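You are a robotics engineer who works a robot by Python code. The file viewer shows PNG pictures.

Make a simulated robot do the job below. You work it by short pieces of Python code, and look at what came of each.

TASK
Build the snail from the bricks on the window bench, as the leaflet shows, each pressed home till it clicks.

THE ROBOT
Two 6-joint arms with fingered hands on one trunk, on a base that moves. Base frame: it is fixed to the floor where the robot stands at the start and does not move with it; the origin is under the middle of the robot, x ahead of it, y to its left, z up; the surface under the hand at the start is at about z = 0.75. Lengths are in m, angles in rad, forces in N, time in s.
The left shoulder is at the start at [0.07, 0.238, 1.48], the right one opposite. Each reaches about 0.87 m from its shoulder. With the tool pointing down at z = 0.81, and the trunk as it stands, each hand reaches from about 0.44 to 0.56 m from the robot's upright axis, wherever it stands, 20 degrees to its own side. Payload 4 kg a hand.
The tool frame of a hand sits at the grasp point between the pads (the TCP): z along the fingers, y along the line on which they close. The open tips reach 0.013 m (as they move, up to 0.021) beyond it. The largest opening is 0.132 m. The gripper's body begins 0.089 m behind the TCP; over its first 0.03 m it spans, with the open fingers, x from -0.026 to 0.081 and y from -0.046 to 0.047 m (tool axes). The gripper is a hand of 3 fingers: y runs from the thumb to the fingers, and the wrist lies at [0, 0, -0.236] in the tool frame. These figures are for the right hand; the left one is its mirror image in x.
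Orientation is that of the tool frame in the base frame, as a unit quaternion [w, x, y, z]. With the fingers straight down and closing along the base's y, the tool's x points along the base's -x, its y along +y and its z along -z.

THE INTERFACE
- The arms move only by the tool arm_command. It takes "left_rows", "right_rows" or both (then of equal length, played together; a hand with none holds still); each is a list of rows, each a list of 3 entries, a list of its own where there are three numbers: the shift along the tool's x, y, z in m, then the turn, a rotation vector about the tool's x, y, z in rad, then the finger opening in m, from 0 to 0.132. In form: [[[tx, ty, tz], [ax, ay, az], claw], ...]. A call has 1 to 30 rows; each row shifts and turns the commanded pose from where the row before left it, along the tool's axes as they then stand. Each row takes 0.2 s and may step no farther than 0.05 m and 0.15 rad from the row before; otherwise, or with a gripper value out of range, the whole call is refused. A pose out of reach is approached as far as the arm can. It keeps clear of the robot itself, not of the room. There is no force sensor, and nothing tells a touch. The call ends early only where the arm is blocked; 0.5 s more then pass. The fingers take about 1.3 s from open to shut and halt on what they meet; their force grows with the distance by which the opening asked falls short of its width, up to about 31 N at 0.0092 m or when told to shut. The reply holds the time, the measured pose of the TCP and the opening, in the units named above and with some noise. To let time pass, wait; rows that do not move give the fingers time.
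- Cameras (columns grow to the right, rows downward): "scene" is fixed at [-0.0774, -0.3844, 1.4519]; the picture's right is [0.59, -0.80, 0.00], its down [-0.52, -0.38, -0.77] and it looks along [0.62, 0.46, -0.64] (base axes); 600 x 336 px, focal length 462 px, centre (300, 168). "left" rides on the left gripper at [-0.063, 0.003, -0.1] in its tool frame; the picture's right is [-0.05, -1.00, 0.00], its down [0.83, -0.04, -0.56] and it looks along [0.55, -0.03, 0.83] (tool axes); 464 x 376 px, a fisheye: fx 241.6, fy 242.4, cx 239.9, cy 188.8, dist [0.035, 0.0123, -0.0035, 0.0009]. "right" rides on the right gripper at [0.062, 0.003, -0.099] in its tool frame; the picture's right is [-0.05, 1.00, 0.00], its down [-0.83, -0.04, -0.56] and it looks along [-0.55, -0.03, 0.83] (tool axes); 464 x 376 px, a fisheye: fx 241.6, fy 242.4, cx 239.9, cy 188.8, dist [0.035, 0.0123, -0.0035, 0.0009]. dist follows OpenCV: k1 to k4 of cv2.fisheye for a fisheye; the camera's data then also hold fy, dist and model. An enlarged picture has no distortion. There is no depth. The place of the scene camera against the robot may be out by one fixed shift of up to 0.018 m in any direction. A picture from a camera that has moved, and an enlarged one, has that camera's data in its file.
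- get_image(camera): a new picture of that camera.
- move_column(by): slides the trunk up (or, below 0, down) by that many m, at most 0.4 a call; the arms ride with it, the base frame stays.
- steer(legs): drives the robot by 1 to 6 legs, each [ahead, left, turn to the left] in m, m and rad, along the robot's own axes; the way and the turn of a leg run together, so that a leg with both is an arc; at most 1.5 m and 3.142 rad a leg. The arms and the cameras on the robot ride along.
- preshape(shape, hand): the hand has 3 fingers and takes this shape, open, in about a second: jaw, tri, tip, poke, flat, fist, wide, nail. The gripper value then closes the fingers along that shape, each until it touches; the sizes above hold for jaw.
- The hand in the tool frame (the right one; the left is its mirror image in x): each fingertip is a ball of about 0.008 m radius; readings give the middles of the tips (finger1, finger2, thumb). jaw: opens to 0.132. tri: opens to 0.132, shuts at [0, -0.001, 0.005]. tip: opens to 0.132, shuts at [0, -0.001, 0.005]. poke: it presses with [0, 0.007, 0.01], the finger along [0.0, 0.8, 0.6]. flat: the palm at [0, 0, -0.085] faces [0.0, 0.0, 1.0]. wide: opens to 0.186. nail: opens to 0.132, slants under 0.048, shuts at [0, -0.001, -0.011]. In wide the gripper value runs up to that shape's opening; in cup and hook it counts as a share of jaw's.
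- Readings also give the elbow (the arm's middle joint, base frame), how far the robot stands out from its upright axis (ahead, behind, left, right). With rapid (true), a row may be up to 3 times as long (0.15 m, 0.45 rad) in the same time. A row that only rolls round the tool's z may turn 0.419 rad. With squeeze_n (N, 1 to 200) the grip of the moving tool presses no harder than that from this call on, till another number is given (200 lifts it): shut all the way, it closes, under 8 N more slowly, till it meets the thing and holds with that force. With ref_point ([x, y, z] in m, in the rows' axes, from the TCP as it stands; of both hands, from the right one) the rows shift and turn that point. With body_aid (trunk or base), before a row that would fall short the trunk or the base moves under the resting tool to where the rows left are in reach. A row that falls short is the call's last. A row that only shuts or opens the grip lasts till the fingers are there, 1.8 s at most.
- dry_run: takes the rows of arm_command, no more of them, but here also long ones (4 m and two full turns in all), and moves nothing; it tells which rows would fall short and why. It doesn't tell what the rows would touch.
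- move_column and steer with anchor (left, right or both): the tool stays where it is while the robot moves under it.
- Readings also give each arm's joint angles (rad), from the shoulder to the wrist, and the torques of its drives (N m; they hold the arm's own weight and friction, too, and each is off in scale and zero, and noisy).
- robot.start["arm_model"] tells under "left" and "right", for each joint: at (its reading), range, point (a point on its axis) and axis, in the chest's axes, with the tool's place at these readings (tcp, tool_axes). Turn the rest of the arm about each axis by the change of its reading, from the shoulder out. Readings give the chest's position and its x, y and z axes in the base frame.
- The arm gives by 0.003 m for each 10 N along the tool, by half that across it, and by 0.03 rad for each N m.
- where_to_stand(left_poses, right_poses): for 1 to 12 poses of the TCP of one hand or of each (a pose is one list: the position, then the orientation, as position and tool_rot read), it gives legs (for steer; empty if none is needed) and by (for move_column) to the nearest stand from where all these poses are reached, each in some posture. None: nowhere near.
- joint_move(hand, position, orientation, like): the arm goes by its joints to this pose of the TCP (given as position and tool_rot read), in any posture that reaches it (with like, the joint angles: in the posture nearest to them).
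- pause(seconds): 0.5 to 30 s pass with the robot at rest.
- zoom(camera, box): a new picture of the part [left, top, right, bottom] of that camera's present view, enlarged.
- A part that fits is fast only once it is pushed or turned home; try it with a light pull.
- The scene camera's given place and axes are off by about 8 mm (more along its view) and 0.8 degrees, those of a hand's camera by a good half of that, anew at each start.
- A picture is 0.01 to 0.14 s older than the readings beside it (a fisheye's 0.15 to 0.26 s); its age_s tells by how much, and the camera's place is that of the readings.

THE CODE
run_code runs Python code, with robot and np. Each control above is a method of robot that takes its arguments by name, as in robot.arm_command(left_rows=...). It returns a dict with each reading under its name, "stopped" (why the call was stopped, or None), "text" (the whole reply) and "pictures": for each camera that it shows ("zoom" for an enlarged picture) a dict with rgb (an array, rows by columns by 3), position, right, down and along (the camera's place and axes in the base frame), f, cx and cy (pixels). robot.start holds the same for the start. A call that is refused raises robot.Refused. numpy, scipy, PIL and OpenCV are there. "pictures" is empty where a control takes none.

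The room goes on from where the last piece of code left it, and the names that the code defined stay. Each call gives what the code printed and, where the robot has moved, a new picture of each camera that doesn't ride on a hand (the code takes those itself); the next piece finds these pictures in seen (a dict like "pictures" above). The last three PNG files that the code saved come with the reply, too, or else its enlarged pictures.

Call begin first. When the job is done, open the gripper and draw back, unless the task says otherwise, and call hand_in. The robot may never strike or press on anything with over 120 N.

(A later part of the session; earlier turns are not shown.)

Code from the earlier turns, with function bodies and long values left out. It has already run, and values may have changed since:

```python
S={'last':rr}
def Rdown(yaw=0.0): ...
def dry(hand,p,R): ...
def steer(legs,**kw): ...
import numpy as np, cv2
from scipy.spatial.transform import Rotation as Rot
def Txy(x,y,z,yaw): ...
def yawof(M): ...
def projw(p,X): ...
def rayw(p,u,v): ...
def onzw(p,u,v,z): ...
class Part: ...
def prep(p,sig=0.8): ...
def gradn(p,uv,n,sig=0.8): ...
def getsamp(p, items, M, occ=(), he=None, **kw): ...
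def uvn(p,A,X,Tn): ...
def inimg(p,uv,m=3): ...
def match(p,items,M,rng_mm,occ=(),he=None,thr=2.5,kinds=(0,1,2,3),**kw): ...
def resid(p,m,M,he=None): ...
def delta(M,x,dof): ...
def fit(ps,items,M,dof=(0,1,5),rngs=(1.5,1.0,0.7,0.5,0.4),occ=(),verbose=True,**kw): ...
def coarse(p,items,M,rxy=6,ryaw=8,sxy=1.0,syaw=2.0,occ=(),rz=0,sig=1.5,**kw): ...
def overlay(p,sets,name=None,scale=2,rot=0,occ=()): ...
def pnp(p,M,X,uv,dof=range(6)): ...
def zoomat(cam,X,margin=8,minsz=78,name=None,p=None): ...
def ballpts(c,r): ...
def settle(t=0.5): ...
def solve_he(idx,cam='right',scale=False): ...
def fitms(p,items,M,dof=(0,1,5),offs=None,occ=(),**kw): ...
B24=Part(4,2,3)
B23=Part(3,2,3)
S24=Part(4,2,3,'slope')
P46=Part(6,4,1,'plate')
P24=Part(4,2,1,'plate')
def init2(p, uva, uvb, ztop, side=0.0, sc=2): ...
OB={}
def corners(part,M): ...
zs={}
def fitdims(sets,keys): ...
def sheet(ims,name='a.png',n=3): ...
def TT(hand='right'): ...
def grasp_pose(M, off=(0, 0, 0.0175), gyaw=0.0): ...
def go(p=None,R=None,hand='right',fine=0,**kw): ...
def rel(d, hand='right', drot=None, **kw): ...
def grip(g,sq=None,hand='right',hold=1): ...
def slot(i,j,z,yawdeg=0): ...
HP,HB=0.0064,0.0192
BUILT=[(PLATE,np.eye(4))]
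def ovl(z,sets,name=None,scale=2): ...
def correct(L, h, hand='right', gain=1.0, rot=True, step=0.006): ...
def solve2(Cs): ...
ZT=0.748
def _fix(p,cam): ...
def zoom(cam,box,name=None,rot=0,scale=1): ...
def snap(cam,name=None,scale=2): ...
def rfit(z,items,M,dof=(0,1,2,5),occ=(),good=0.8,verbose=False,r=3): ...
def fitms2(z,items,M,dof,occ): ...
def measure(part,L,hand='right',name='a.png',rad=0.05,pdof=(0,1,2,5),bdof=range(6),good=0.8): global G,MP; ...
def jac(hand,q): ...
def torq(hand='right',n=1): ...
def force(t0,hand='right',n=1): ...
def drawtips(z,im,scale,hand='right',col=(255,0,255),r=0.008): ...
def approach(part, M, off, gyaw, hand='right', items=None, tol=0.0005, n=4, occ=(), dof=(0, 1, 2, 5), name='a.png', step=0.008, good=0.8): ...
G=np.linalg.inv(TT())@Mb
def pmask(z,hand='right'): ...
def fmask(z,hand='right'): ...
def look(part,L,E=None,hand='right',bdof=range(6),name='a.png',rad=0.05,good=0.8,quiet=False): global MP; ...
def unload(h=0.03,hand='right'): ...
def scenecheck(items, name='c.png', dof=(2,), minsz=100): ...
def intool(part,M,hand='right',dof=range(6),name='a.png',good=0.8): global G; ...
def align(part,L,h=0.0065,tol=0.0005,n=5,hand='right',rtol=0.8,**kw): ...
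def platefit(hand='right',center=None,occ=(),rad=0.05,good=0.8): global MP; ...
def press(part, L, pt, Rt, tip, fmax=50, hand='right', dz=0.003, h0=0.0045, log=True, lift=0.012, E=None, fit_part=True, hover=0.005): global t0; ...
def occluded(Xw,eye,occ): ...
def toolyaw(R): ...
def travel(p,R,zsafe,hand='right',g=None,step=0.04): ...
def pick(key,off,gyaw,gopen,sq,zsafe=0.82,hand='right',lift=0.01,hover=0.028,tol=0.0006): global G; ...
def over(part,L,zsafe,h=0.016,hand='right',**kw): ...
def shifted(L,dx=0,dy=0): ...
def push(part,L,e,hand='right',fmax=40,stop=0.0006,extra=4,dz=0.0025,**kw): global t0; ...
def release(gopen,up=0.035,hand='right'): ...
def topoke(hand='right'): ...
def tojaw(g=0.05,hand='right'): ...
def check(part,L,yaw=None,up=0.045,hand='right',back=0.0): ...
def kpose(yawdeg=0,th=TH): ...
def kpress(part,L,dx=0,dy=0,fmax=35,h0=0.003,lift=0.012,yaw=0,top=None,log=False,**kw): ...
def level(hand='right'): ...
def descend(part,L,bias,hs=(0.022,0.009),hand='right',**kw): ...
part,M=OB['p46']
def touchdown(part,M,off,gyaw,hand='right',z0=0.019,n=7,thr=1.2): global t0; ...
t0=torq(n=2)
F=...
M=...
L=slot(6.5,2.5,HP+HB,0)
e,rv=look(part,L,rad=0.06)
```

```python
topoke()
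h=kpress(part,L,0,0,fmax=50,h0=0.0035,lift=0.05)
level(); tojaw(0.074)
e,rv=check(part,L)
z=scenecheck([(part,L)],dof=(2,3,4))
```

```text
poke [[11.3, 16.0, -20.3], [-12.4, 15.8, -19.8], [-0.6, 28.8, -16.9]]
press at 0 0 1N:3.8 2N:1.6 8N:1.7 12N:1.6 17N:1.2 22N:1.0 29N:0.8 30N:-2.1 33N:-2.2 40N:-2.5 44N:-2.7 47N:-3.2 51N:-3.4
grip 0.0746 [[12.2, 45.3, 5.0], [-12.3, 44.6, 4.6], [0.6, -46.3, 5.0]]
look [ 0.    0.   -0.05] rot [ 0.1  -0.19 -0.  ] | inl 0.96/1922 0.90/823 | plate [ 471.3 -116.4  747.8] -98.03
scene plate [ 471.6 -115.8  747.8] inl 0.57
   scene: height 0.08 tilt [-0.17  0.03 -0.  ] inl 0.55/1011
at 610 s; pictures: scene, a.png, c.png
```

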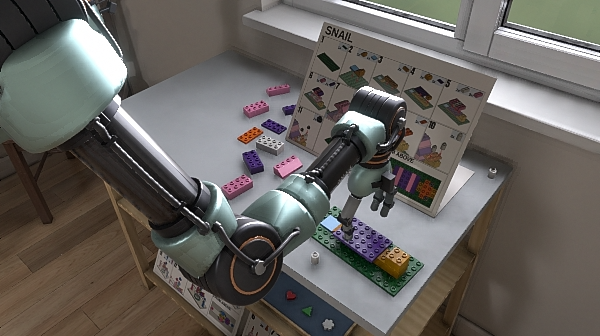

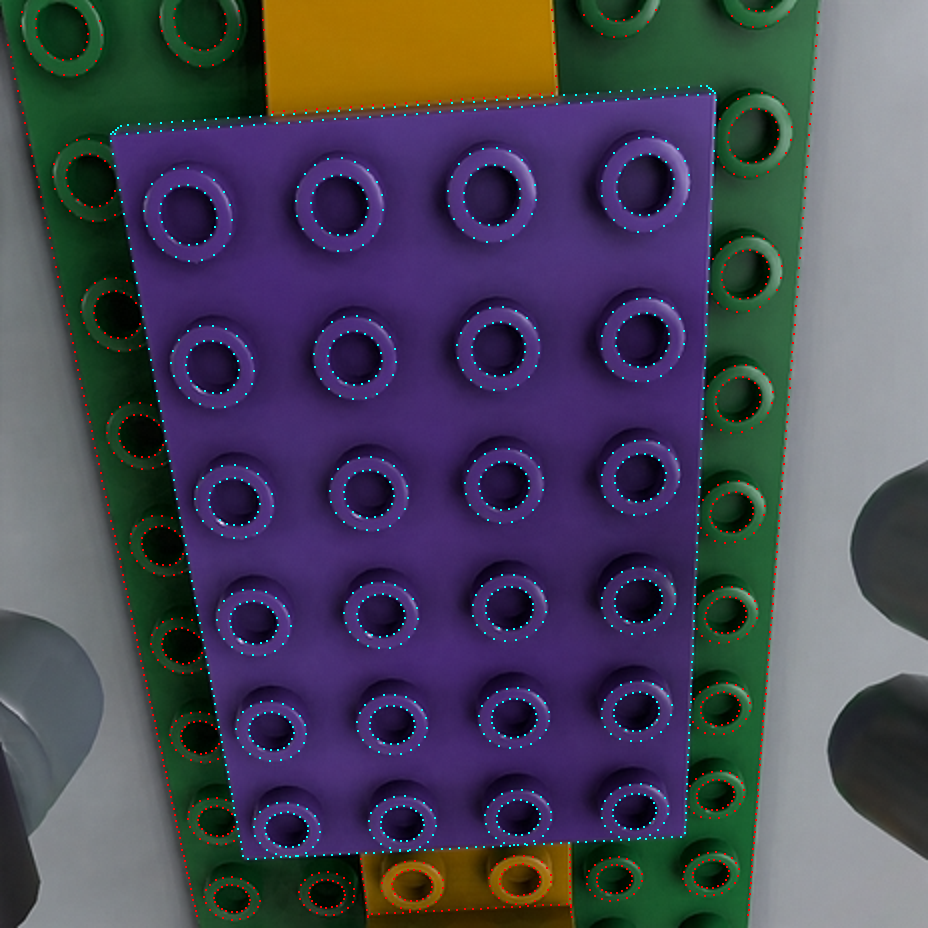

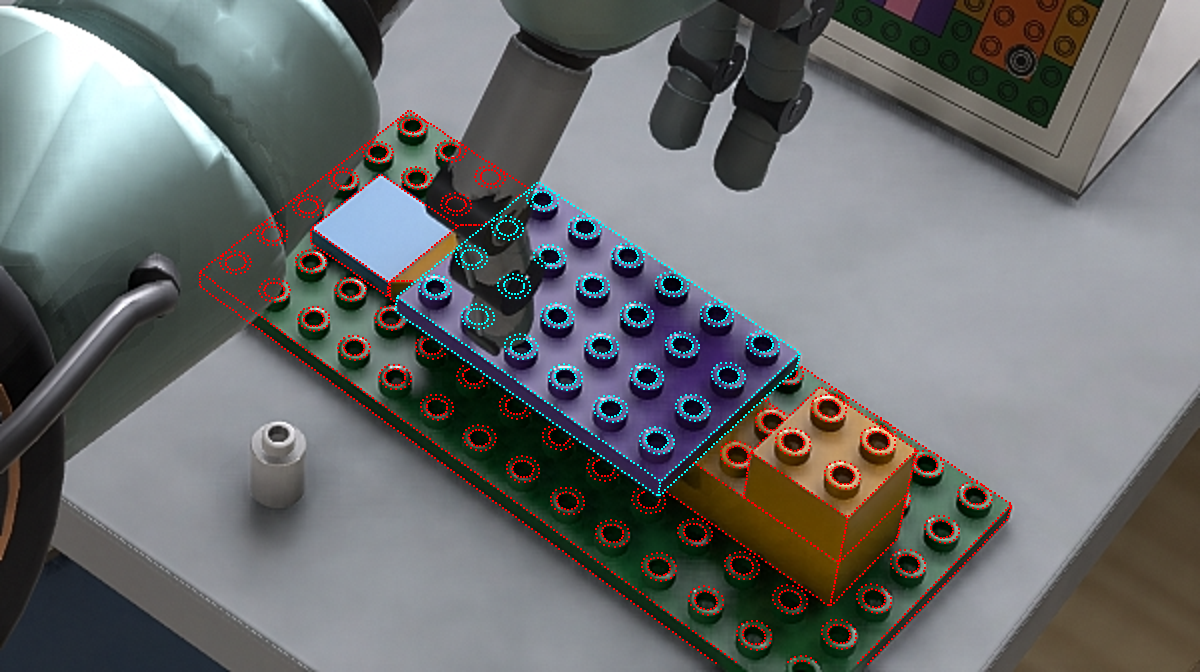

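```python
BUILT.append((P46,L))
go([0.47,-0.05,0.85],verbose=False)
steer([[0.03,0.05,0]])
part=pick('pinkA',(0,0,0.020),-90,0.073,31,zsafe=0.82)
Z5=HP+HB+HP
L=slot(4.5,2.5,Z5,90)
e,rv=over(part,L,0.83,h=0.014)
e,rv=align(part,shifted(L,-0.2),h=0.0062,n=4,rtol=0.6)
```

```text
base [0.0312, 0.2984, 0.004] stopped None R [0.5012, -0.0002, 0.8502] L [0.5092, 0.715, 0.9109] out [0.565, 0.257, 0.502, 0.353]
grasp [0.5678 0.0713 0.7678] tool yaw -92.9
grip 0.0745 [[12.2, 45.3, 5.0], [-12.0, 45.4, 5.4], [0.6, -46.3, 5.0]]
  to go [-0.2 -1.9 -5.8] [0.4 0.2 0.2] inl 0.97/397
  to go [-0.9  0.4 -0.1] [-0.4  0.3 -0.3] inl 0.99/397
  to go [ -0.9   0.4 -22.1] [-0.4  0.3 -0.3] inl 0.98/397
  to go [ 0.8 -0.7 -0.2] [-0.1 -0.2  0.2] inl 0.98/397
  to go [ 0.2 -0.1 -0.2] [-0.1 -0.2  0.2] inl 0.98/397
grip 0.0569 [[12.3, 35.8, 4.7], [-12.4, 36.7, 4.9], [-0.2, -37.8, 3.8]]
in tool [ 0.2 -0.3 19.4] tilt [-0.1  0.7] yaw 89.9 world [566.7  68.9 748.6] inl 0.97/346
in tool [ 0.  -0.3 19.5] tilt [0.1 0.7] yaw 89.9 world [565.7  70.3 758.2] inl 0.98/349
tool yaw -98.1 [ 0.4759 -0.0848  0.7994]
err [ 0.19 -0.08 14.07] rot [ 0.16 -0.23  0.13] | inl 0.99/693 0.93/989 | plate [ 471.3 -116.2  747.6] -98.02 | G [-0.1 -0.2 19.6]
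err [-0.91  1.1   5.91] rot [-0.02  0.35  0.1 ] | inl 0.97/696 0.92/1091 | plate [ 470.9 -115.8  747.6] -98.02 | G [-0.  -0.3 19.6]
err [-1.01  0.17  6.47] rot [ 0.07  0.01 -0.16] | inl 0.98/696 0.93/1062 | plate [ 472.5 -116.9  748.7] -98.05 | G [-0.  -0.2 19.5]
err [ 0.22 -0.44  6.54] rot [ 0.24 -0.   -0.14] | inl 0.98/695 0.93/1073 | plate [ 471.3 -116.3  748.3] -98.05 | G [-0.  -0.3 19.6]
at 631 s; pictures: scene, a.png
```

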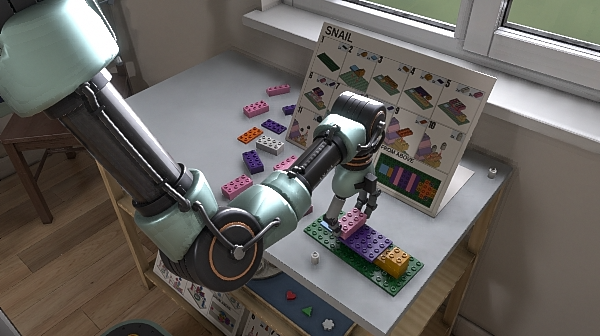

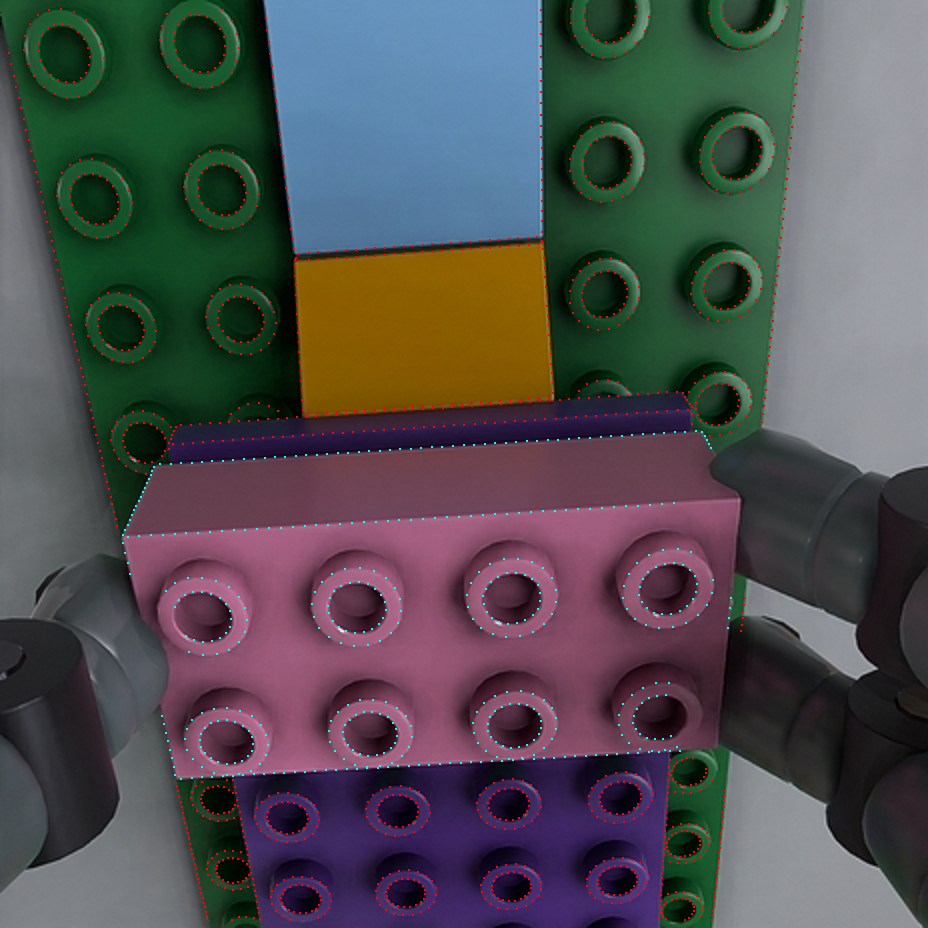

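```python
e,rv=push(part,L,e,fmax=32,stop=0.0008,extra=6)
release(0.074,up=0.03)
e,rv=check(part,L)
z=scenecheck([(part,L)],dof=(2,3,4))
```

```text
err [ 0.02 -0.07  3.55] rot [ 0.11 -0.19 -0.04] | inl 0.98/694 0.92/1088 | plate [ 470.8 -115.3  747.9] -98.16 | G [-0.1 -0.3 19.4]
     F [ 0.6 -0.6  2.9]
err [ 0.02 -0.04  3.31] rot [ 0.1  -0.06 -0.03] | inl 0.98/692 0.93/1084 | plate [ 470.8 -115.4  747.8] -98.12 | G [-0.1 -0.4 19.2]
     F [-0.7  0.1  6.8]
err [ 0.02 -0.03  3.12] rot [ 0.15 -0.42 -0.04] | inl 0.98/692 0.94/1074 | plate [ 470.8 -116.7  748.3] -98.12 | G [-0.2 -0.4 18.9]
     F [-0.7 -1.8 10.8]
err [ 0.01 -0.02  3.06] rot [ 0.22 -0.46 -0.02] | inl 0.98/691 0.94/1088 | plate [ 470.9 -116.7  748.2] -98.15 | G [-0.2 -0.6 18.8]
     F [-2.5 -0.9 13.1]
err [-0.01 -0.04  2.76] rot [ 0.4  -0.66 -0.02] | inl 0.98/690 0.91/1111 | plate [ 470.5 -116.7  747.3] -98.17 | G [-0.2 -0.6 18.4]
     F [-2.3 -1.8 18.3]
err [-0.01 -0.05  2.26] rot [-0.51 -0.4  -0.  ] | inl 0.99/686 0.92/1086 | plate [ 469.7 -116.6  747.2] -98.01 | G [-0.  -0.1 17.9]
     F [ 0.1  1.5 18.9]
err [-0.03 -0.05 -0.01] rot [ 0.06 -0.11 -0.06] | inl 0.98/694 0.94/1091 | plate [ 470.6 -115.8  748.7] -98.15 | G [-0.1  0.  17.7]
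     F [-1.  -0.5 21.8]
err [-0.04 -0.07  0.04] rot [ 0.12 -0.12 -0.04] | inl 0.98/690 0.93/1103 | plate [ 470.6 -115.8  748.7] -98.18 | G [-0.   0.3 17.4]
     F [-0.2 -0.2 24.5]
err [-0.03 -0.03  0.  ] rot [-0.06 -0.19 -0.09] | inl 0.97/673 0.93/1118 | plate [ 470.2 -117.8  748. ] -98.03 | G [-0.1 -0.2 16.9]
     F [-0.9 -2.1 28.8]
     unloaded F [ 1.3 -1.   4.7]
grip 0.0727 [[12.1, 45.0, 4.7], [-12.2, 44.7, 4.9], [0.2, -45.7, 4.5]]
look [-0.   -0.    0.19] rot [ 0.22 -0.25 -0.  ] | inl 0.99/794 0.92/1219 | plate [ 468.7 -117.1  746.7] -97.92
scene plate [ 470.5 -115.7  747.7] inl 0.58
   scene: height 0.08 tilt [-0.15  0.07  0.  ] inl 0.68/421
at 647 s; pictures: scene, a.png, c.png
```

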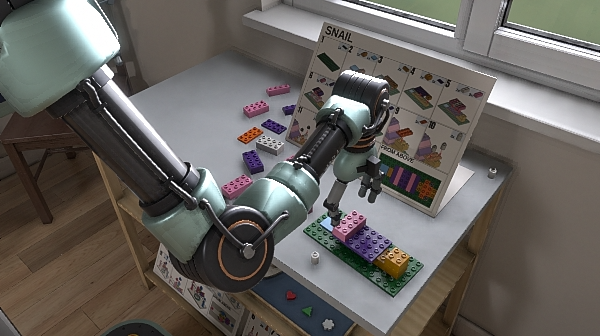

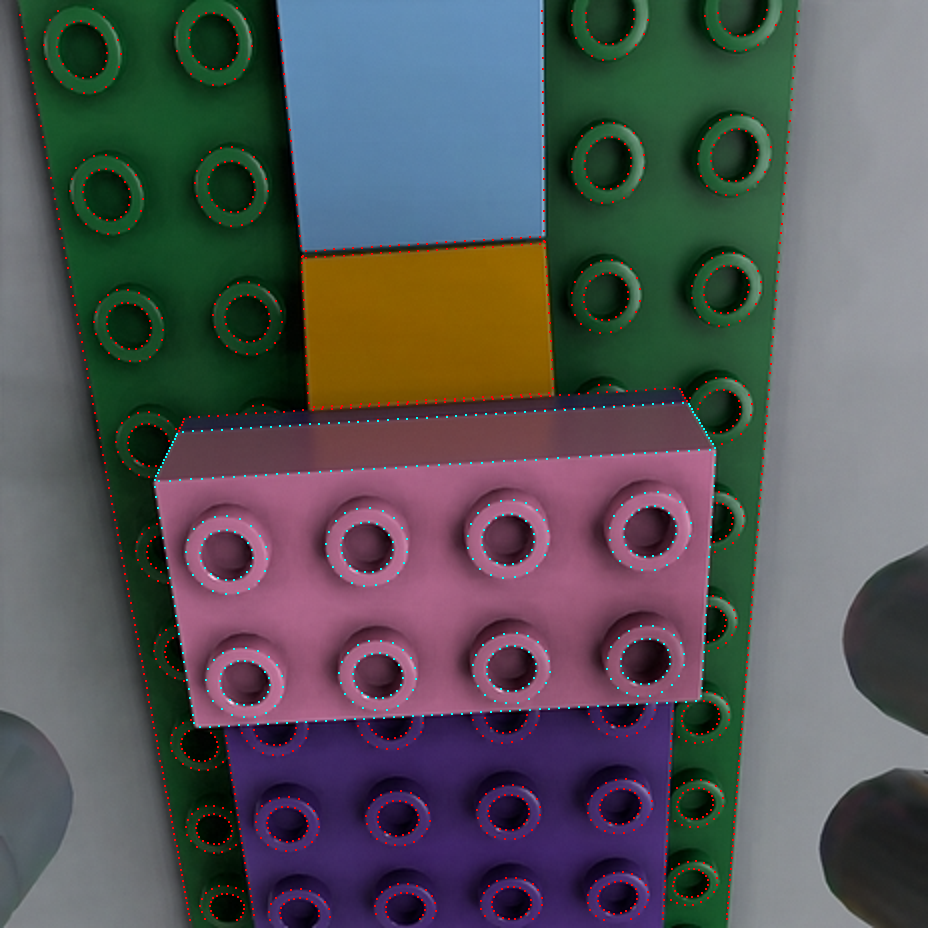

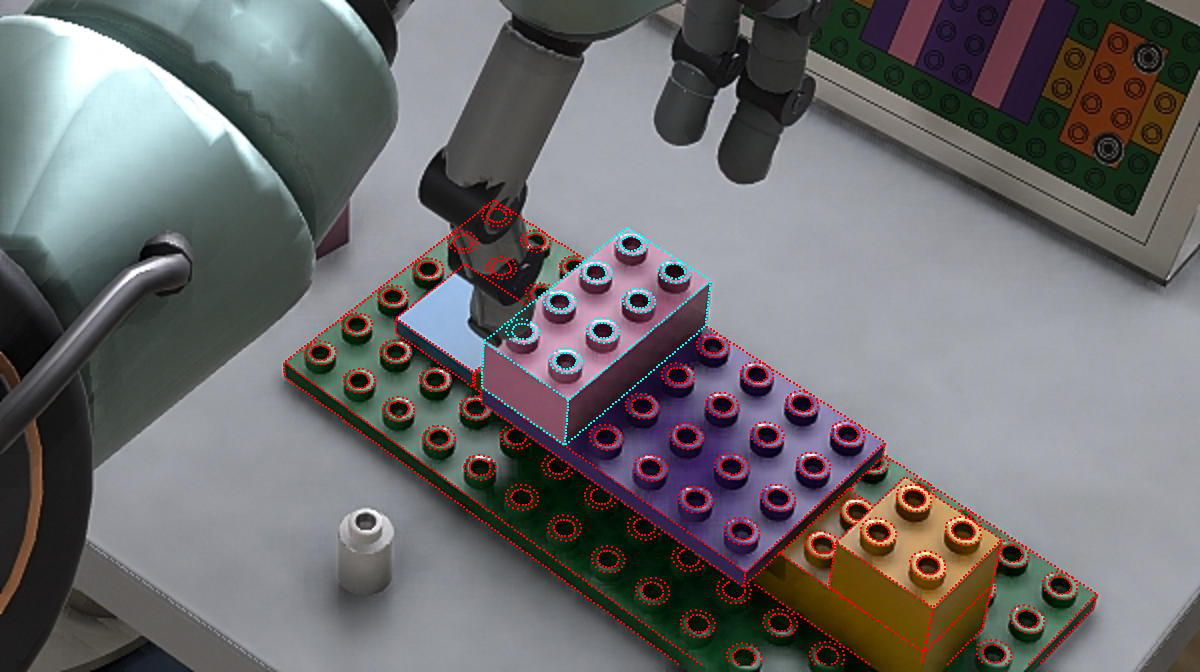

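```python
BUILT.append((B24,L))
go([0.50,0.04,0.86],Rdown(0),verbose=False); settle()
pl=snap('left','l.png'); p=snap('right','r.png')
```

```text
at 651 s; pictures: scene, l.png, r.png
```

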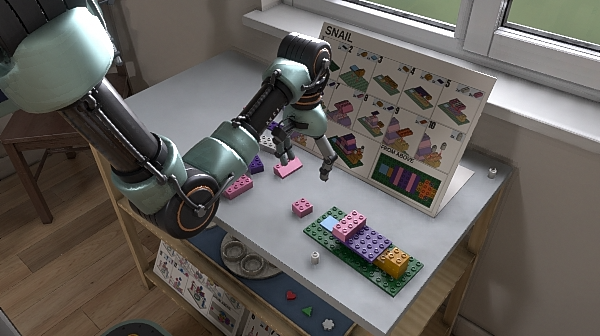

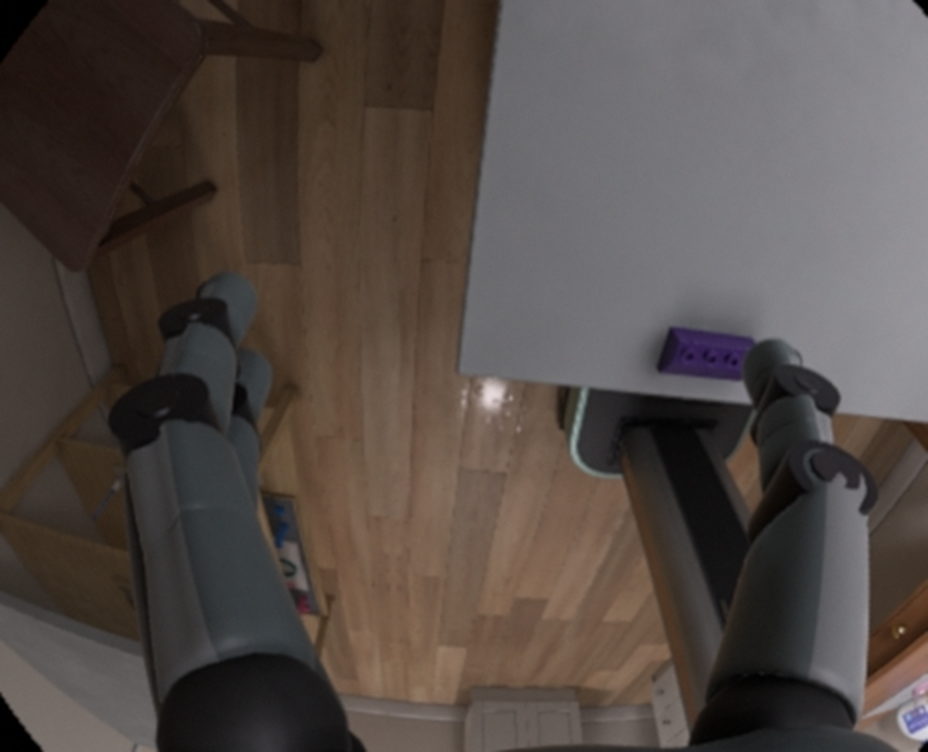

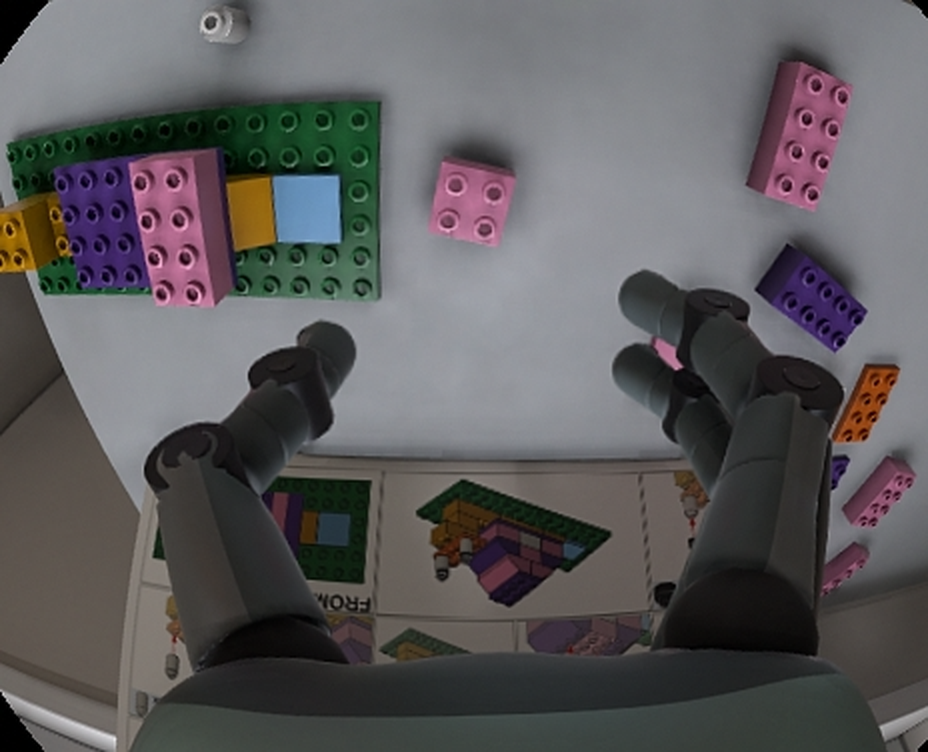

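```python
print('chair legs',[onzw(pl,u/2,v/2,0).round(2) for u,v in ((320,50),(214,188))],'seat',[onzw(pl,u/2,v/2,0.45).round(2) for u,v in ((205,40),(75,268))])
print('shelf legs',[onzw(pl,u/2,v/2,0).round(2) for u,v in ((292,392),(332,598),(122,370))],'bench corner',onzw(pl,461/2,372/2,ZT).round(3))
steer([[0.03,0.17,0]])
go([0.57,0.25,0.87],Rdown(0),g=0.12,verbose=False); settle()
p=snap('right','r.png')
```

```text
chair legs [array([0.65, 1.04, 0.  ]), array([0.37, 1.3 , 0.  ])] seat [array([0.64, 1.04, 0.45]), array([0.36, 1.32, 0.45])]
shelf legs [array([-0.17,  1.18,  0.  ]), array([-1.22,  1.23,  0.  ]), array([-0.13,  1.74,  0.  ])] bench corner [0.399 0.721 0.748]
base [0.061, 0.4741, 0.006] stopped None R [0.5332, 0.2168, 0.861] L [0.5369, 0.8911, 0.9109] out [0.565, 0.257, 0.503, 0.329]
at 655 s; pictures: scene, r.png
```

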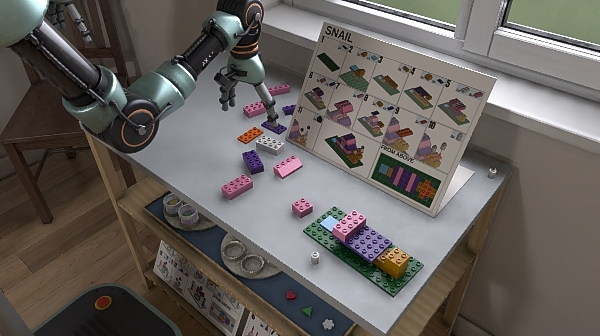

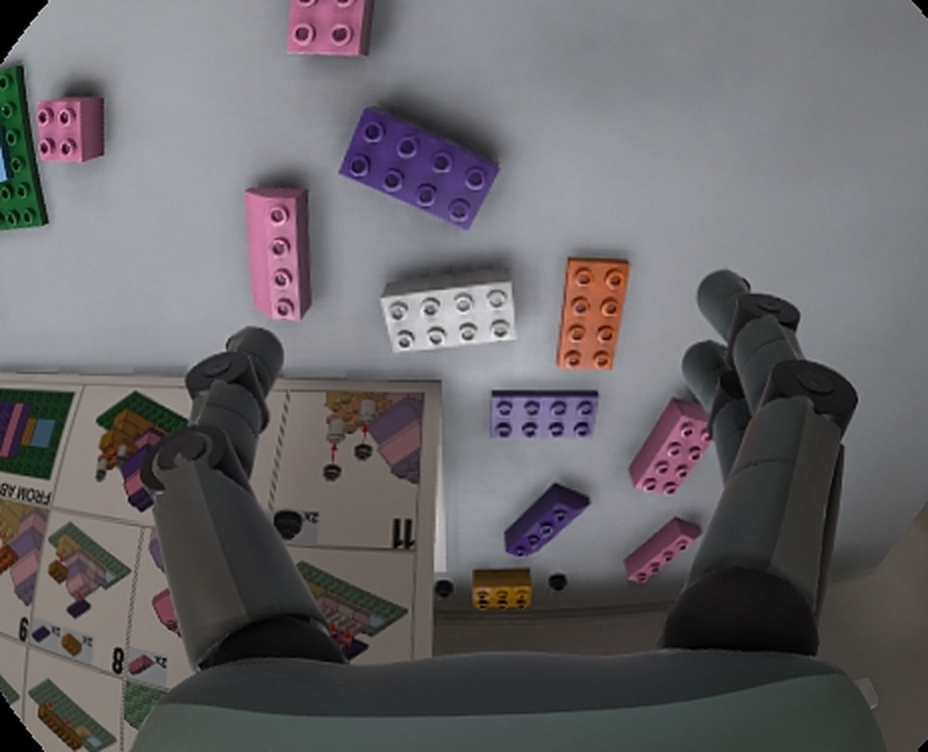

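```python
OB['white']=[B24,init2(p,(397,311),(497,298),0.0232,0.008)]
OB['purpSpare']=[B24,init2(p,(373,131),(474,178),0.0232,0.008)]
OB['pslopeA']=[S24,init2(p,(285,307),(280,214),0.0232,-0.008)]
OB['oplate']=[P24,init2(p,(584,278),(572,358),0.0104,-0.008)]
OB['pplate']=[P24,init2(p,(505,408),(584,408),0.0104,0.008)]
OB['pinkC']=[B24,init2(p,(690,430),(650,485),0.0232,-0.008)]
OB['uslopeA']=[S24,init2(p,(564,513),(520,549),0.0232,-0.008)]
OB['pslopeB']=[S24,init2(p,(688,541),(643,576),0.0232,-0.008)]
OB['or23']=[B23,init2(p,(483,592),(521,592),0.0232,0.008)]
ims=[]
for k in ('white','purpSpare','pslopeA','oplate','pplate','pinkC','uslopeA','pslopeB','or23'):
    zs[k]=zoomat('right',corners(*OB[k]),p=p,minsz=60)
    best=None
    cands=[OB[k][1]]
    if OB[k][0].kind=='slope': cands.append(OB[k][1]@Txy(0,-0.016,0,np.pi))
    for M0 in cands:
        M1=rfit(zs[k],OB[k][0],M0,dof=(0,1,5),r=6,good=0.7)
        if best is None or fit.q['inl']>best[0]: best=(fit.q['inl'],M1)
    OB[k][1]=best[1]; print(k,np.round(best[1][:3,3]*1000,1),round(np.degrees(yawof(best[1])),1),round(best[0],2))
    ims.append(np.array(ovl(zs[k],[OB[k]],scale=1)))
sheet(ims)
```

```text
white [609.2 230.5 748. ] 94.1 0.97
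purpSpare [536.2 222.4 748. ] 60.3 0.97
pslopeA [570.8 144.5 749. ] 170.1 0.8
oplate [619.7 304.8 747. ] -3.8 0.97
pplate [684.2 279.9 748. ] 86.7 0.92
pinkC [713.3 366.  748. ] -19.3 0.88
uslopeA [780.2 284.8 749. ] -34.5 0.8
pslopeB [829.5 384.3 749. ] -32.4 0.83
or23 [859.9 250.6 751. ] 87.9 0.73
at 655 s; pictures: a.png
```

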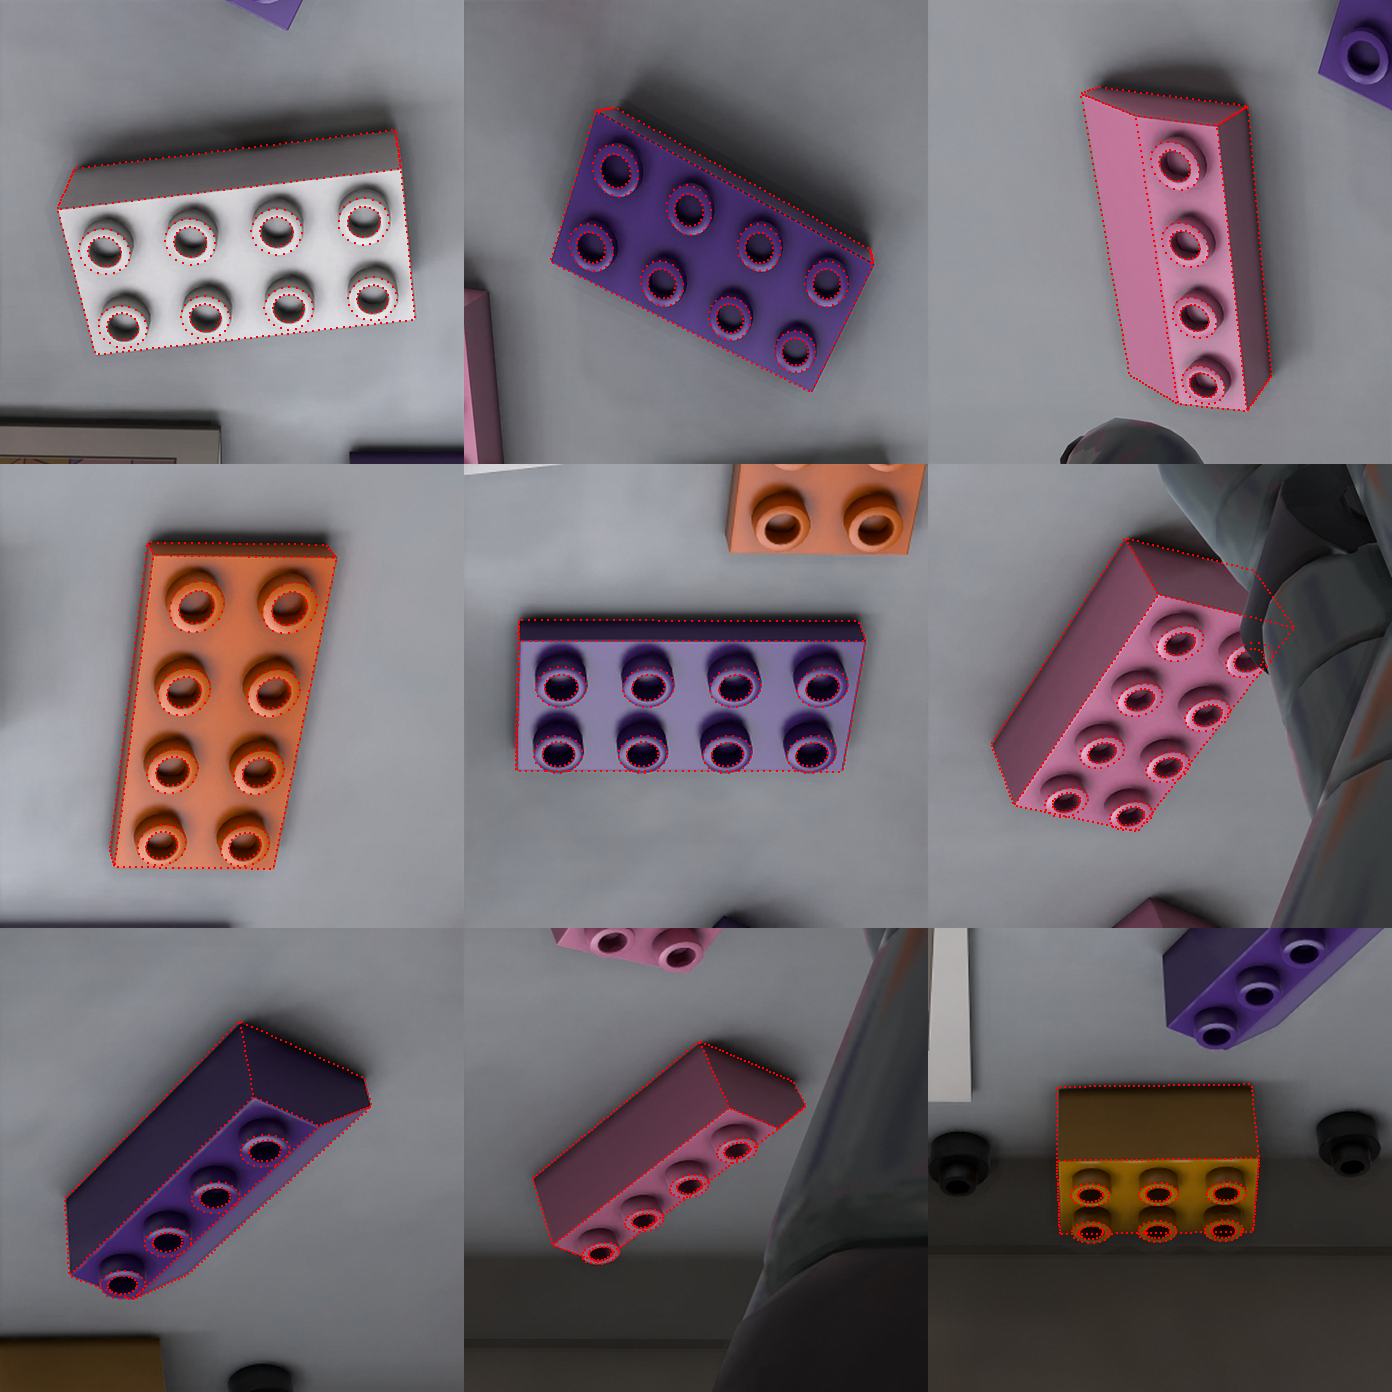

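```python
for k in OB: OB[k][1][2,3]=ZT
def base_to(x,y,th=0.0):
    bx,by,bt=S['last']['robot x, y, heading']; d=Rot.from_euler('z',-bt).apply([x-bx,y-by,0])
    legs=[[float(d[0]),float(d[1]),0]]
    if abs(th-bt)>0.02: legs.append([0,0,float(th-bt)])
    r=steer(legs)
    if r['stopped']: raise RuntimeError(r['stopped'])
    return r
part=pick('white',(0,0,0.0205),-90,0.070,31,zsafe=0.82)
rel([0,0,0.07],step=0.02); rel([-0.08,0,0])
base_to(0.04,0.25)
L=slot(6.5,2.5,Z5,90)
e,rv=over(part,shifted(L,1.5),0.845,h=0.027)
e,rv=descend(part,L,(1.5,0))
```

```text
grasp [0.6092 0.2305 0.7685] tool yaw 4.1
grip 0.0696 [[11.9, 42.7, 4.8], [-11.8, 42.4, 5.0], [-0.7, -44.2, 3.8]]
  to go [ 0.  -0.2 -7.2] [0.2 0.2 0.2] inl 0.96/397
  to go [ 0.6  0.4 -0.5] [ 0.  -0.1 -0.3] inl 0.95/397
  to go [  0.6   0.4 -22.7] [ 0.  -0.1 -0.3] inl 0.97/397
  to go [-0.7  0.1  0.2] [ 0.2 -0.2  0.3] inl 0.97/397
  to go [-0.   0.5  0.3] [-0.2  0.1 -0.3] inl 0.96/396
grip 0.0572 [[12.1, 36.5, 5.5], [-11.6, 37.0, 4.9], [-0.3, -37.1, 3.5]]
in tool [ 0.2 -0.  19.5] tilt [-0.2  0.9] yaw 90.4 world [609.5 229.7 749.1] inl 0.97/348
in tool [ 0.2 -0.1 19.7] tilt [-0.3  0.9] yaw 90.4 world [611.2 230.4 758.7] inl 0.97/350
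base [0.0396, 0.2477, 0.006] stopped None R [0.5088, 0.0108, 0.8474] L [0.5157, 0.665, 0.9121] out [0.565, 0.245, 0.501, 0.312]
tool yaw -97.5 [ 0.4684 -0.1187  0.7984]
err [ 1.51 -0.76 25.17] rot [ 0.02 -0.32 -0.26] | inl 0.99/696 0.91/963 | plate [ 470.5 -116.9  747.1] -97.83 | G [ 0.1  0.1 19.7]
err [ 0.25  0.21 21.44] rot [ 0.3   0.06 -0.26] | inl 0.98/698 0.93/967 | plate [ 470.1 -116.9  747.3] -97.99 | G [ 0.1  0.1 19.7]
err [-0.13 -0.53  9.27] rot [-0.15  0.14  0.2 ] | inl 0.91/698 0.90/1128 | plate [ 470.8 -115.8  747.6] -97.89 | G [ 0.2  0.  19.7]
err [-0.42  0.31  6.67] rot [0.22 0.39 0.18] | inl 0.89/711 0.91/1182 | plate [ 470.3 -115.4  747.8] -97.85 | G [ 0.2 -0.2 19.6]
at 677 s; pictures: scene, a.png
```

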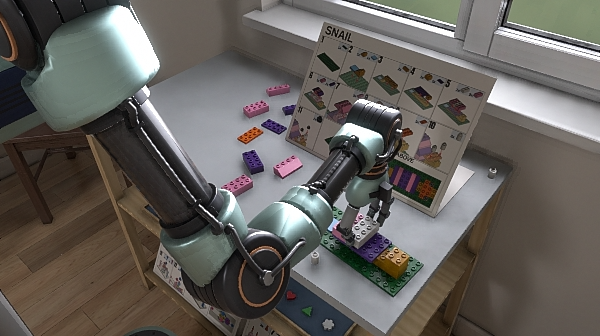

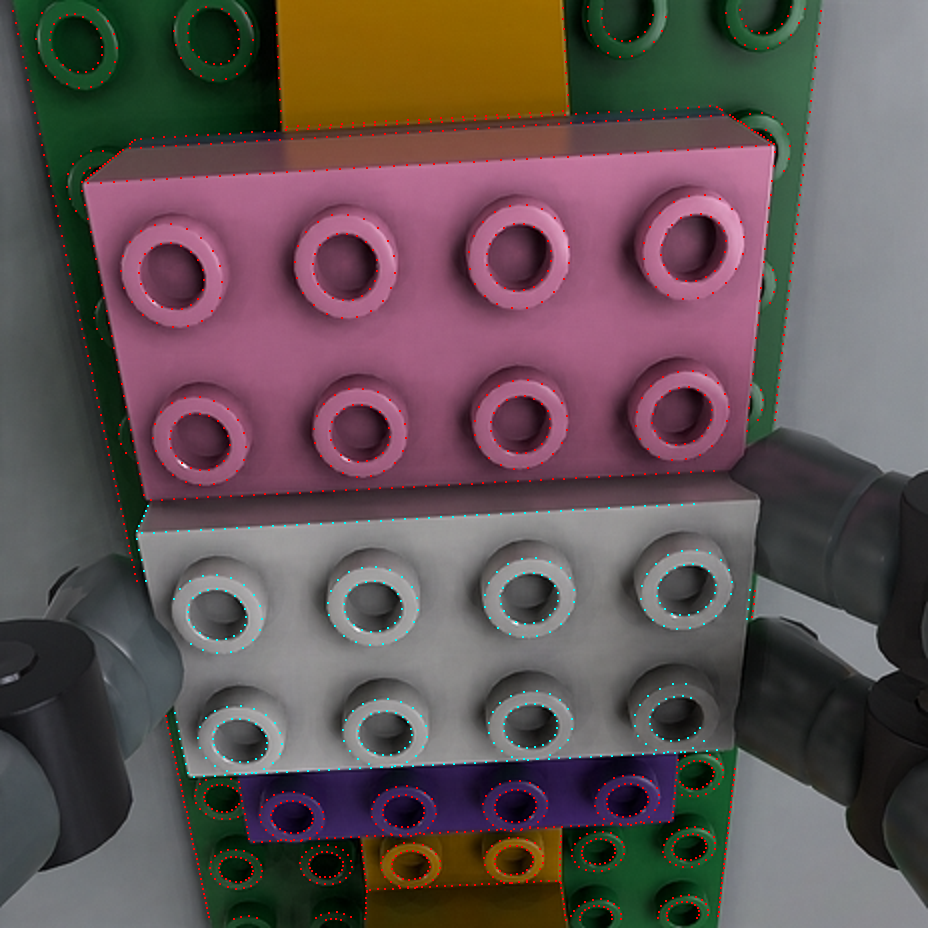

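```python
e,rv=push(part,L,e,fmax=32,stop=0.0008,extra=6,dz=0.003)
release(0.074,up=0.03)
e,rv=check(part,L)
z=scenecheck([(part,L)],dof=(2,3,4))
```

```text
err [ 0.05 -0.03  3.67] rot [0.14 0.12 0.21] | inl 0.89/715 0.91/1177 | plate [ 469.5 -115.6  749. ] -97.88 | G [ 0.1 -0.2 19.6]
     F [ 0.3 -0.6  1.2]
err [0.1  0.02 3.33] rot [0.22 0.27 0.09] | inl 0.89/704 0.93/1214 | plate [ 468.7 -115.   748.3] -97.92 | G [ 0.2 -0.2 19.5]
     F [-0.5  0.1  3.4]
err [0.08 0.02 3.11] rot [ 0.23 -0.19  0.09] | inl 0.90/704 0.92/1225 | plate [ 468.7 -115.1  748.3] -97.92 | G [ 0.1 -0.2 19.1]
     F [-0.7 -1.1  7.4]
err [0.05 0.03 3.03] rot [0.41 0.33 0.11] | inl 0.88/704 0.94/1210 | plate [ 470.5 -116.   747.5] -97.94 | G [ 0.2 -0.3 18.9]
     F [-1.2  0.4 12.9]
err [-0.02  0.04  2.83] rot [0.7  0.37 0.1 ] | inl 0.88/704 0.93/1181 | plate [ 470.6 -115.9  748.3] -97.94 | G [ 0.2 -0.3 18.5]
     F [-1.2 -0.6 17.7]
err [0.06 0.02 0.03] rot [ 0.34 -0.12  0.13] | inl 0.88/713 0.91/1236 | plate [ 471.1 -115.5  748. ] -97.92 | G [ 0.1 -0.2 18.4]
     F [-0.3  0.1 18.4]
err [ 0.01  0.05 -0.01] rot [ 0.28 -0.01  0.16] | inl 0.88/694 0.90/1224 | plate [ 471.  -115.5  747.9] -97.98 | G [ 0.1 -0.2 18.2]
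     F [-1.6 -0.2 23. ]
err [ 0.05  0.04 -0.09] rot [ 0.17 -0.07  0.15] | inl 0.88/692 0.91/1223 | plate [ 470.8 -114.8  748.1] -97.86 | G [ 0.1 -0.3 17.6]
     F [-2.3 -0.7 27.4]
     unloaded F [-0.9  0.6  2.3]
grip 0.0723 [[11.9, 44.9, 5.2], [-12.0, 44.8, 5.3], [0.5, -46.5, 2.8]]
look [-0.   -0.    0.09] rot [-0.03 -0.14 -0.  ] | inl 0.98/700 0.91/1413 | plate [ 472.5 -116.   747.5] -97.79
scene plate [ 471.4 -115.3  748. ] inl 0.50
   scene: height 0.07 tilt [-0.13  0.16  0.  ] inl 0.73/421
at 691 s; pictures: scene, a.png, c.png
```

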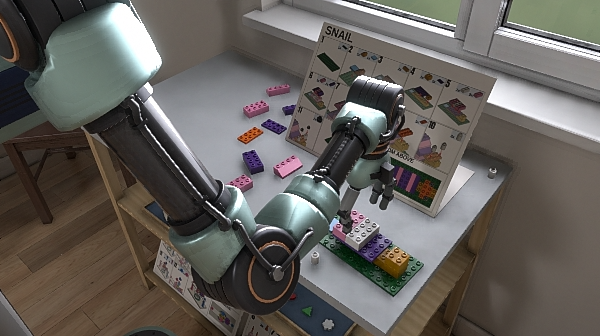

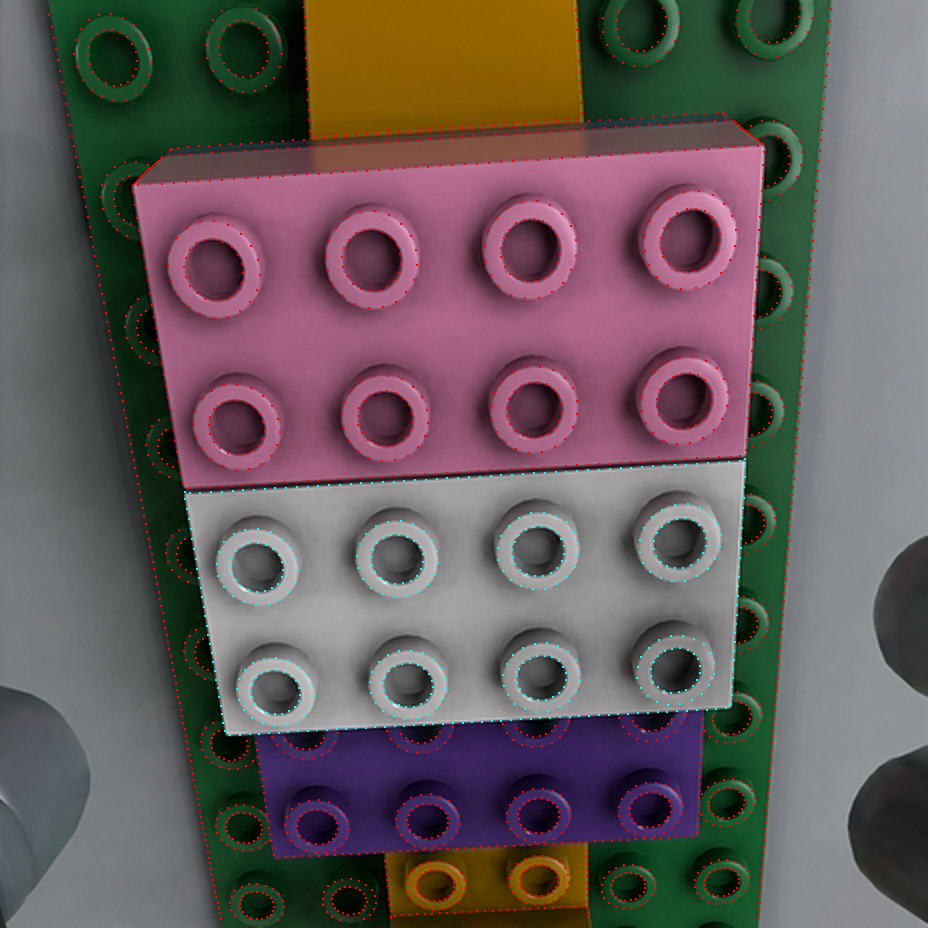

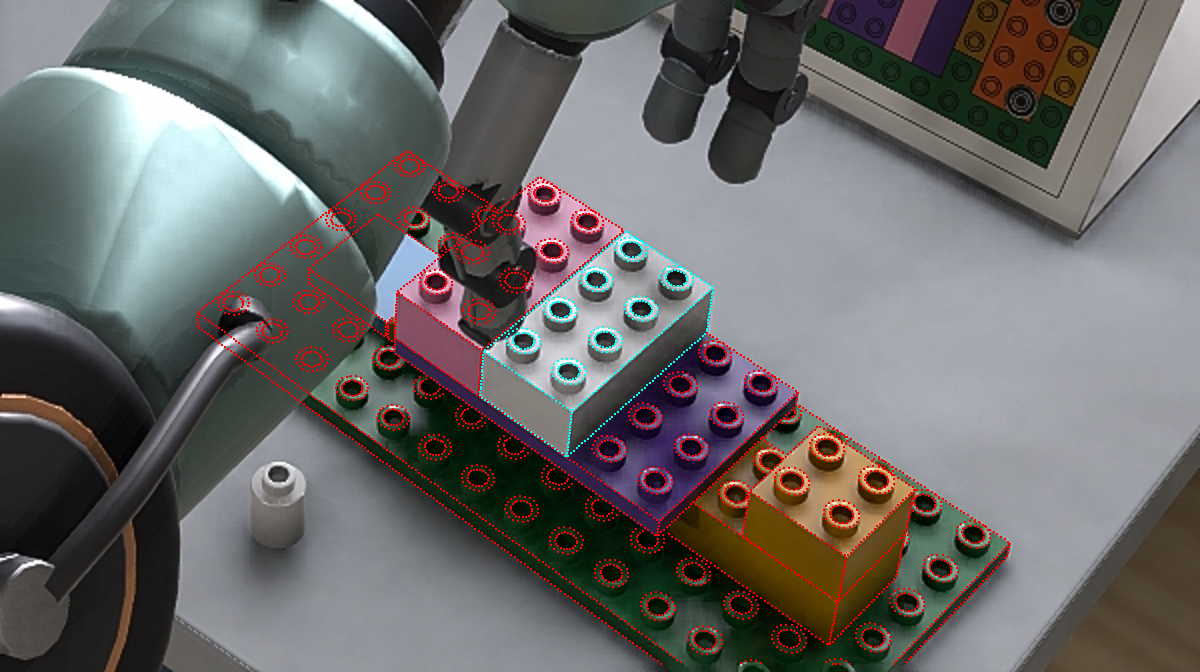

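```python
BUILT.append((B24,L))
go([0.47,-0.02,0.86],Rdown(np.radians(-30)),verbose=False)
base_to(0.03,0.45)
part,M=OB['pinkB']
gp,gR=grasp_pose(M,(0,0,0.05),np.radians(90)); print(toolyaw(gR),dry('right',gp,gR).split('\n')[0])
print(S['last']['right_joint angles'])
```

```text
base [0.0285, 0.4456, 0.006] stopped None R [0.4612, 0.1822, 0.8621] L [0.5031, 0.8668, 0.9105] out [0.565, 0.248, 0.503, 0.337]
78.8448569624469 every row is in reach
[0.075, 0.127, 0.0, 1.892, 0.145, -1.96, -0.99]
at 696 s; pictures: scene
```

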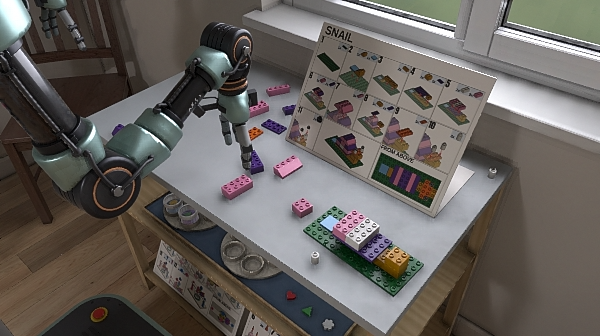

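```python
part=pick('pinkB',(0,0,0.0205),90,0.070,31,zsafe=0.82)
rel([0,0,0.07],step=0.02); go([0.46,0.2,0.848],Rdown(np.radians(-20)),verbose=False)
base_to(0.02,0.22)
L=slot(8.5,2.5,Z5,-90)
e,rv=over(part,shifted(L,1.5),0.845,h=0.027)
e,rv=descend(part,L,(1.5,0))
e,rv=push(part,L,e,fmax=32,stop=0.0008,extra=6,dz=0.003)
release(0.074,up=0.03)
e,rv=check(part,L)
z=scenecheck([(part,L)],dof=(2,3,4))
```

```text
grasp [0.4517 0.196  0.7685] tool yaw 78.8
grip 0.0691 [[12.3, 43.4, 4.7], [-11.4, 43.6, 4.9], [0.2, -45.2, 3.0]]
  to go [-1.2 -4.5 -6.7] [ 0.2  0.1 -0.3] inl 0.96/397
  to go [-1.  -1.1 -0.3] [ 0.3 -0.   0.1] inl 0.96/397
  to go [ -1.   -1.1 -22.2] [ 0.3 -0.   0.1] inl 0.95/397
  to go [-0.9  1.2 -0.2] [-0.4  0.1 -0.3] inl 0.98/397
  to go [ 0.8 -0.5  0.2] [-0.  -0.5  0.1] inl 0.95/397
  to go [ 0.9 -0.4 -0.2] [0.2 0.1 0.1] inl 0.96/397
grip 0.0573 [[11.1, 36.6, 4.7], [-12.0, 37.5, 5.4], [0.0, -36.9, 3.2]]
in tool [ 0.3  0.7 20.4] tilt [0.2 0. ] yaw -90.0 world [449.1 192.2 748.8] inl 0.93/352
in tool [ 0.1  0.7 20.5] tilt [ 0.3 -0.2] yaw -90.2 world [449.4 192.9 758.5] inl 0.97/351
base [0.0234, 0.2154, 0.007] stopped None R [0.4516, -0.0278, 0.8467] L [0.4948, 0.6401, 0.9112] out [0.565, 0.25, 0.501, 0.321]
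tool yaw -98.0 [ 0.4674 -0.1494  0.7999]
err [ 0.45  0.45 27.03] rot [-0.04  0.13 -0.05] | inl 0.98/702 0.94/881 | plate [ 470.7 -115.6  747.8] -97.78 | G [ 0.2  0.8 20.5]
err [-0.31  0.39 22.14] rot [-0.01  0.11 -0.05] | inl 0.98/703 0.94/901 | plate [ 470.7 -115.9  747. ] -97.77 | G [ 0.2  0.7 20.6]
err [ 1.05 -0.17  8.87] rot [-0.01  0.1  -0.02] | inl 0.89/702 0.96/913 | plate [ 472.6 -115.7  747.6] -97.78 | G [ 0.2  0.8 20.5]
err [0.07 0.02 9.03] rot [ 0.02  0.09 -0.  ] | inl 0.92/702 0.96/941 | plate [ 472.2 -115.5  748.6] -97.79 | G [ 0.1  0.8 20.6]
err [-0.16  0.21  6.74] rot [-0.01  0.08 -0.02] | inl 0.91/702 0.96/1023 | plate [ 471.2 -115.8  747.1] -97.78 | G [ 0.2  0.8 20.5]
err [0.04 0.   3.61] rot [ 0.03 -0.09  0.02] | inl 0.89/701 0.98/1002 | plate [ 471.4 -114.9  747.5] -97.82 | G [ 0.1  0.8 20.5]
     F [ 0.5 -0.8  1.7]
err [ 0.02 -0.05  3.38] rot [-0.19 -0.3  -0.01] | inl 0.90/700 0.98/1013 | plate [ 471.4 -114.8  747.5] -97.82 | G [ 0.1  0.8 20.4]
     F [ 1.  -0.8  4.6]
err [ 0.07 -0.01  3.15] rot [ 0.09 -0.46 -0.04] | inl 0.89/701 0.96/1014 | plate [ 470.4 -115.4  748. ] -97.88 | G [ 0.   0.5 20.1]
     F [-2.8 -1.2  8.9]
err [0.03 0.06 2.93] rot [ 0.11 -0.51  0.01] | inl 0.88/698 0.97/1013 | plate [ 471.1 -115.9  747.2] -97.84 | G [-0.   0.5 19.7]
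     F [-2.9 -0.9 14.4]
err [0.04 0.   2.63] rot [ 0.33  0.05 -0.03] | inl 0.91/696 0.96/997 | plate [ 472.1 -114.7  747.5] -97.83 | G [ 0.1  0.5 19.4]
     F [-2.3 -0.3 19. ]
err [ 0.06  0.01 -0.01] rot [ 0.1  -0.17  0.04] | inl 0.88/702 0.96/1012 | plate [ 471.7 -115.4  748.8] -97.72 | G [ 0.2  0.7 19.4]
     F [ 0.6 -0.1 18. ]
err [ 0.13 -0.   -0.08] rot [ 0.1  -0.25 -0.  ] | inl 0.88/702 0.96/996 | plate [ 471.7 -115.5  748.7] -97.78 | G [-0.   0.7 19.1]
     F [-0.5 -0.8 24. ]
err [ 0.05  0.01 -0.03] rot [-0.06 -0.15  0.1 ] | inl 0.87/693 0.95/997 | plate [ 472.6 -115.1  748.5] -97.96 | G [ 0.1  0.3 18.3]
     F [ 0.4 -0.2 28. ]
     unloaded F [0.1 0.2 0. ]
grip 0.0721 [[12.2, 45.6, 5.6], [-11.8, 46.1, 4.8], [0.0, -45.5, 3.9]]
look [-0.   -0.    0.15] rot [ 0.1  -0.15 -0.  ] | inl 0.99/700 0.89/1316 | plate [ 471.2 -116.1  748.5] -97.78
scene plate [ 471.  -116.   748.5] inl 0.40
   scene: height 0.01 tilt [-0.27  0.14  0.  ] inl 0.70/421
at 741 s; pictures: scene, a.png, c.png
```

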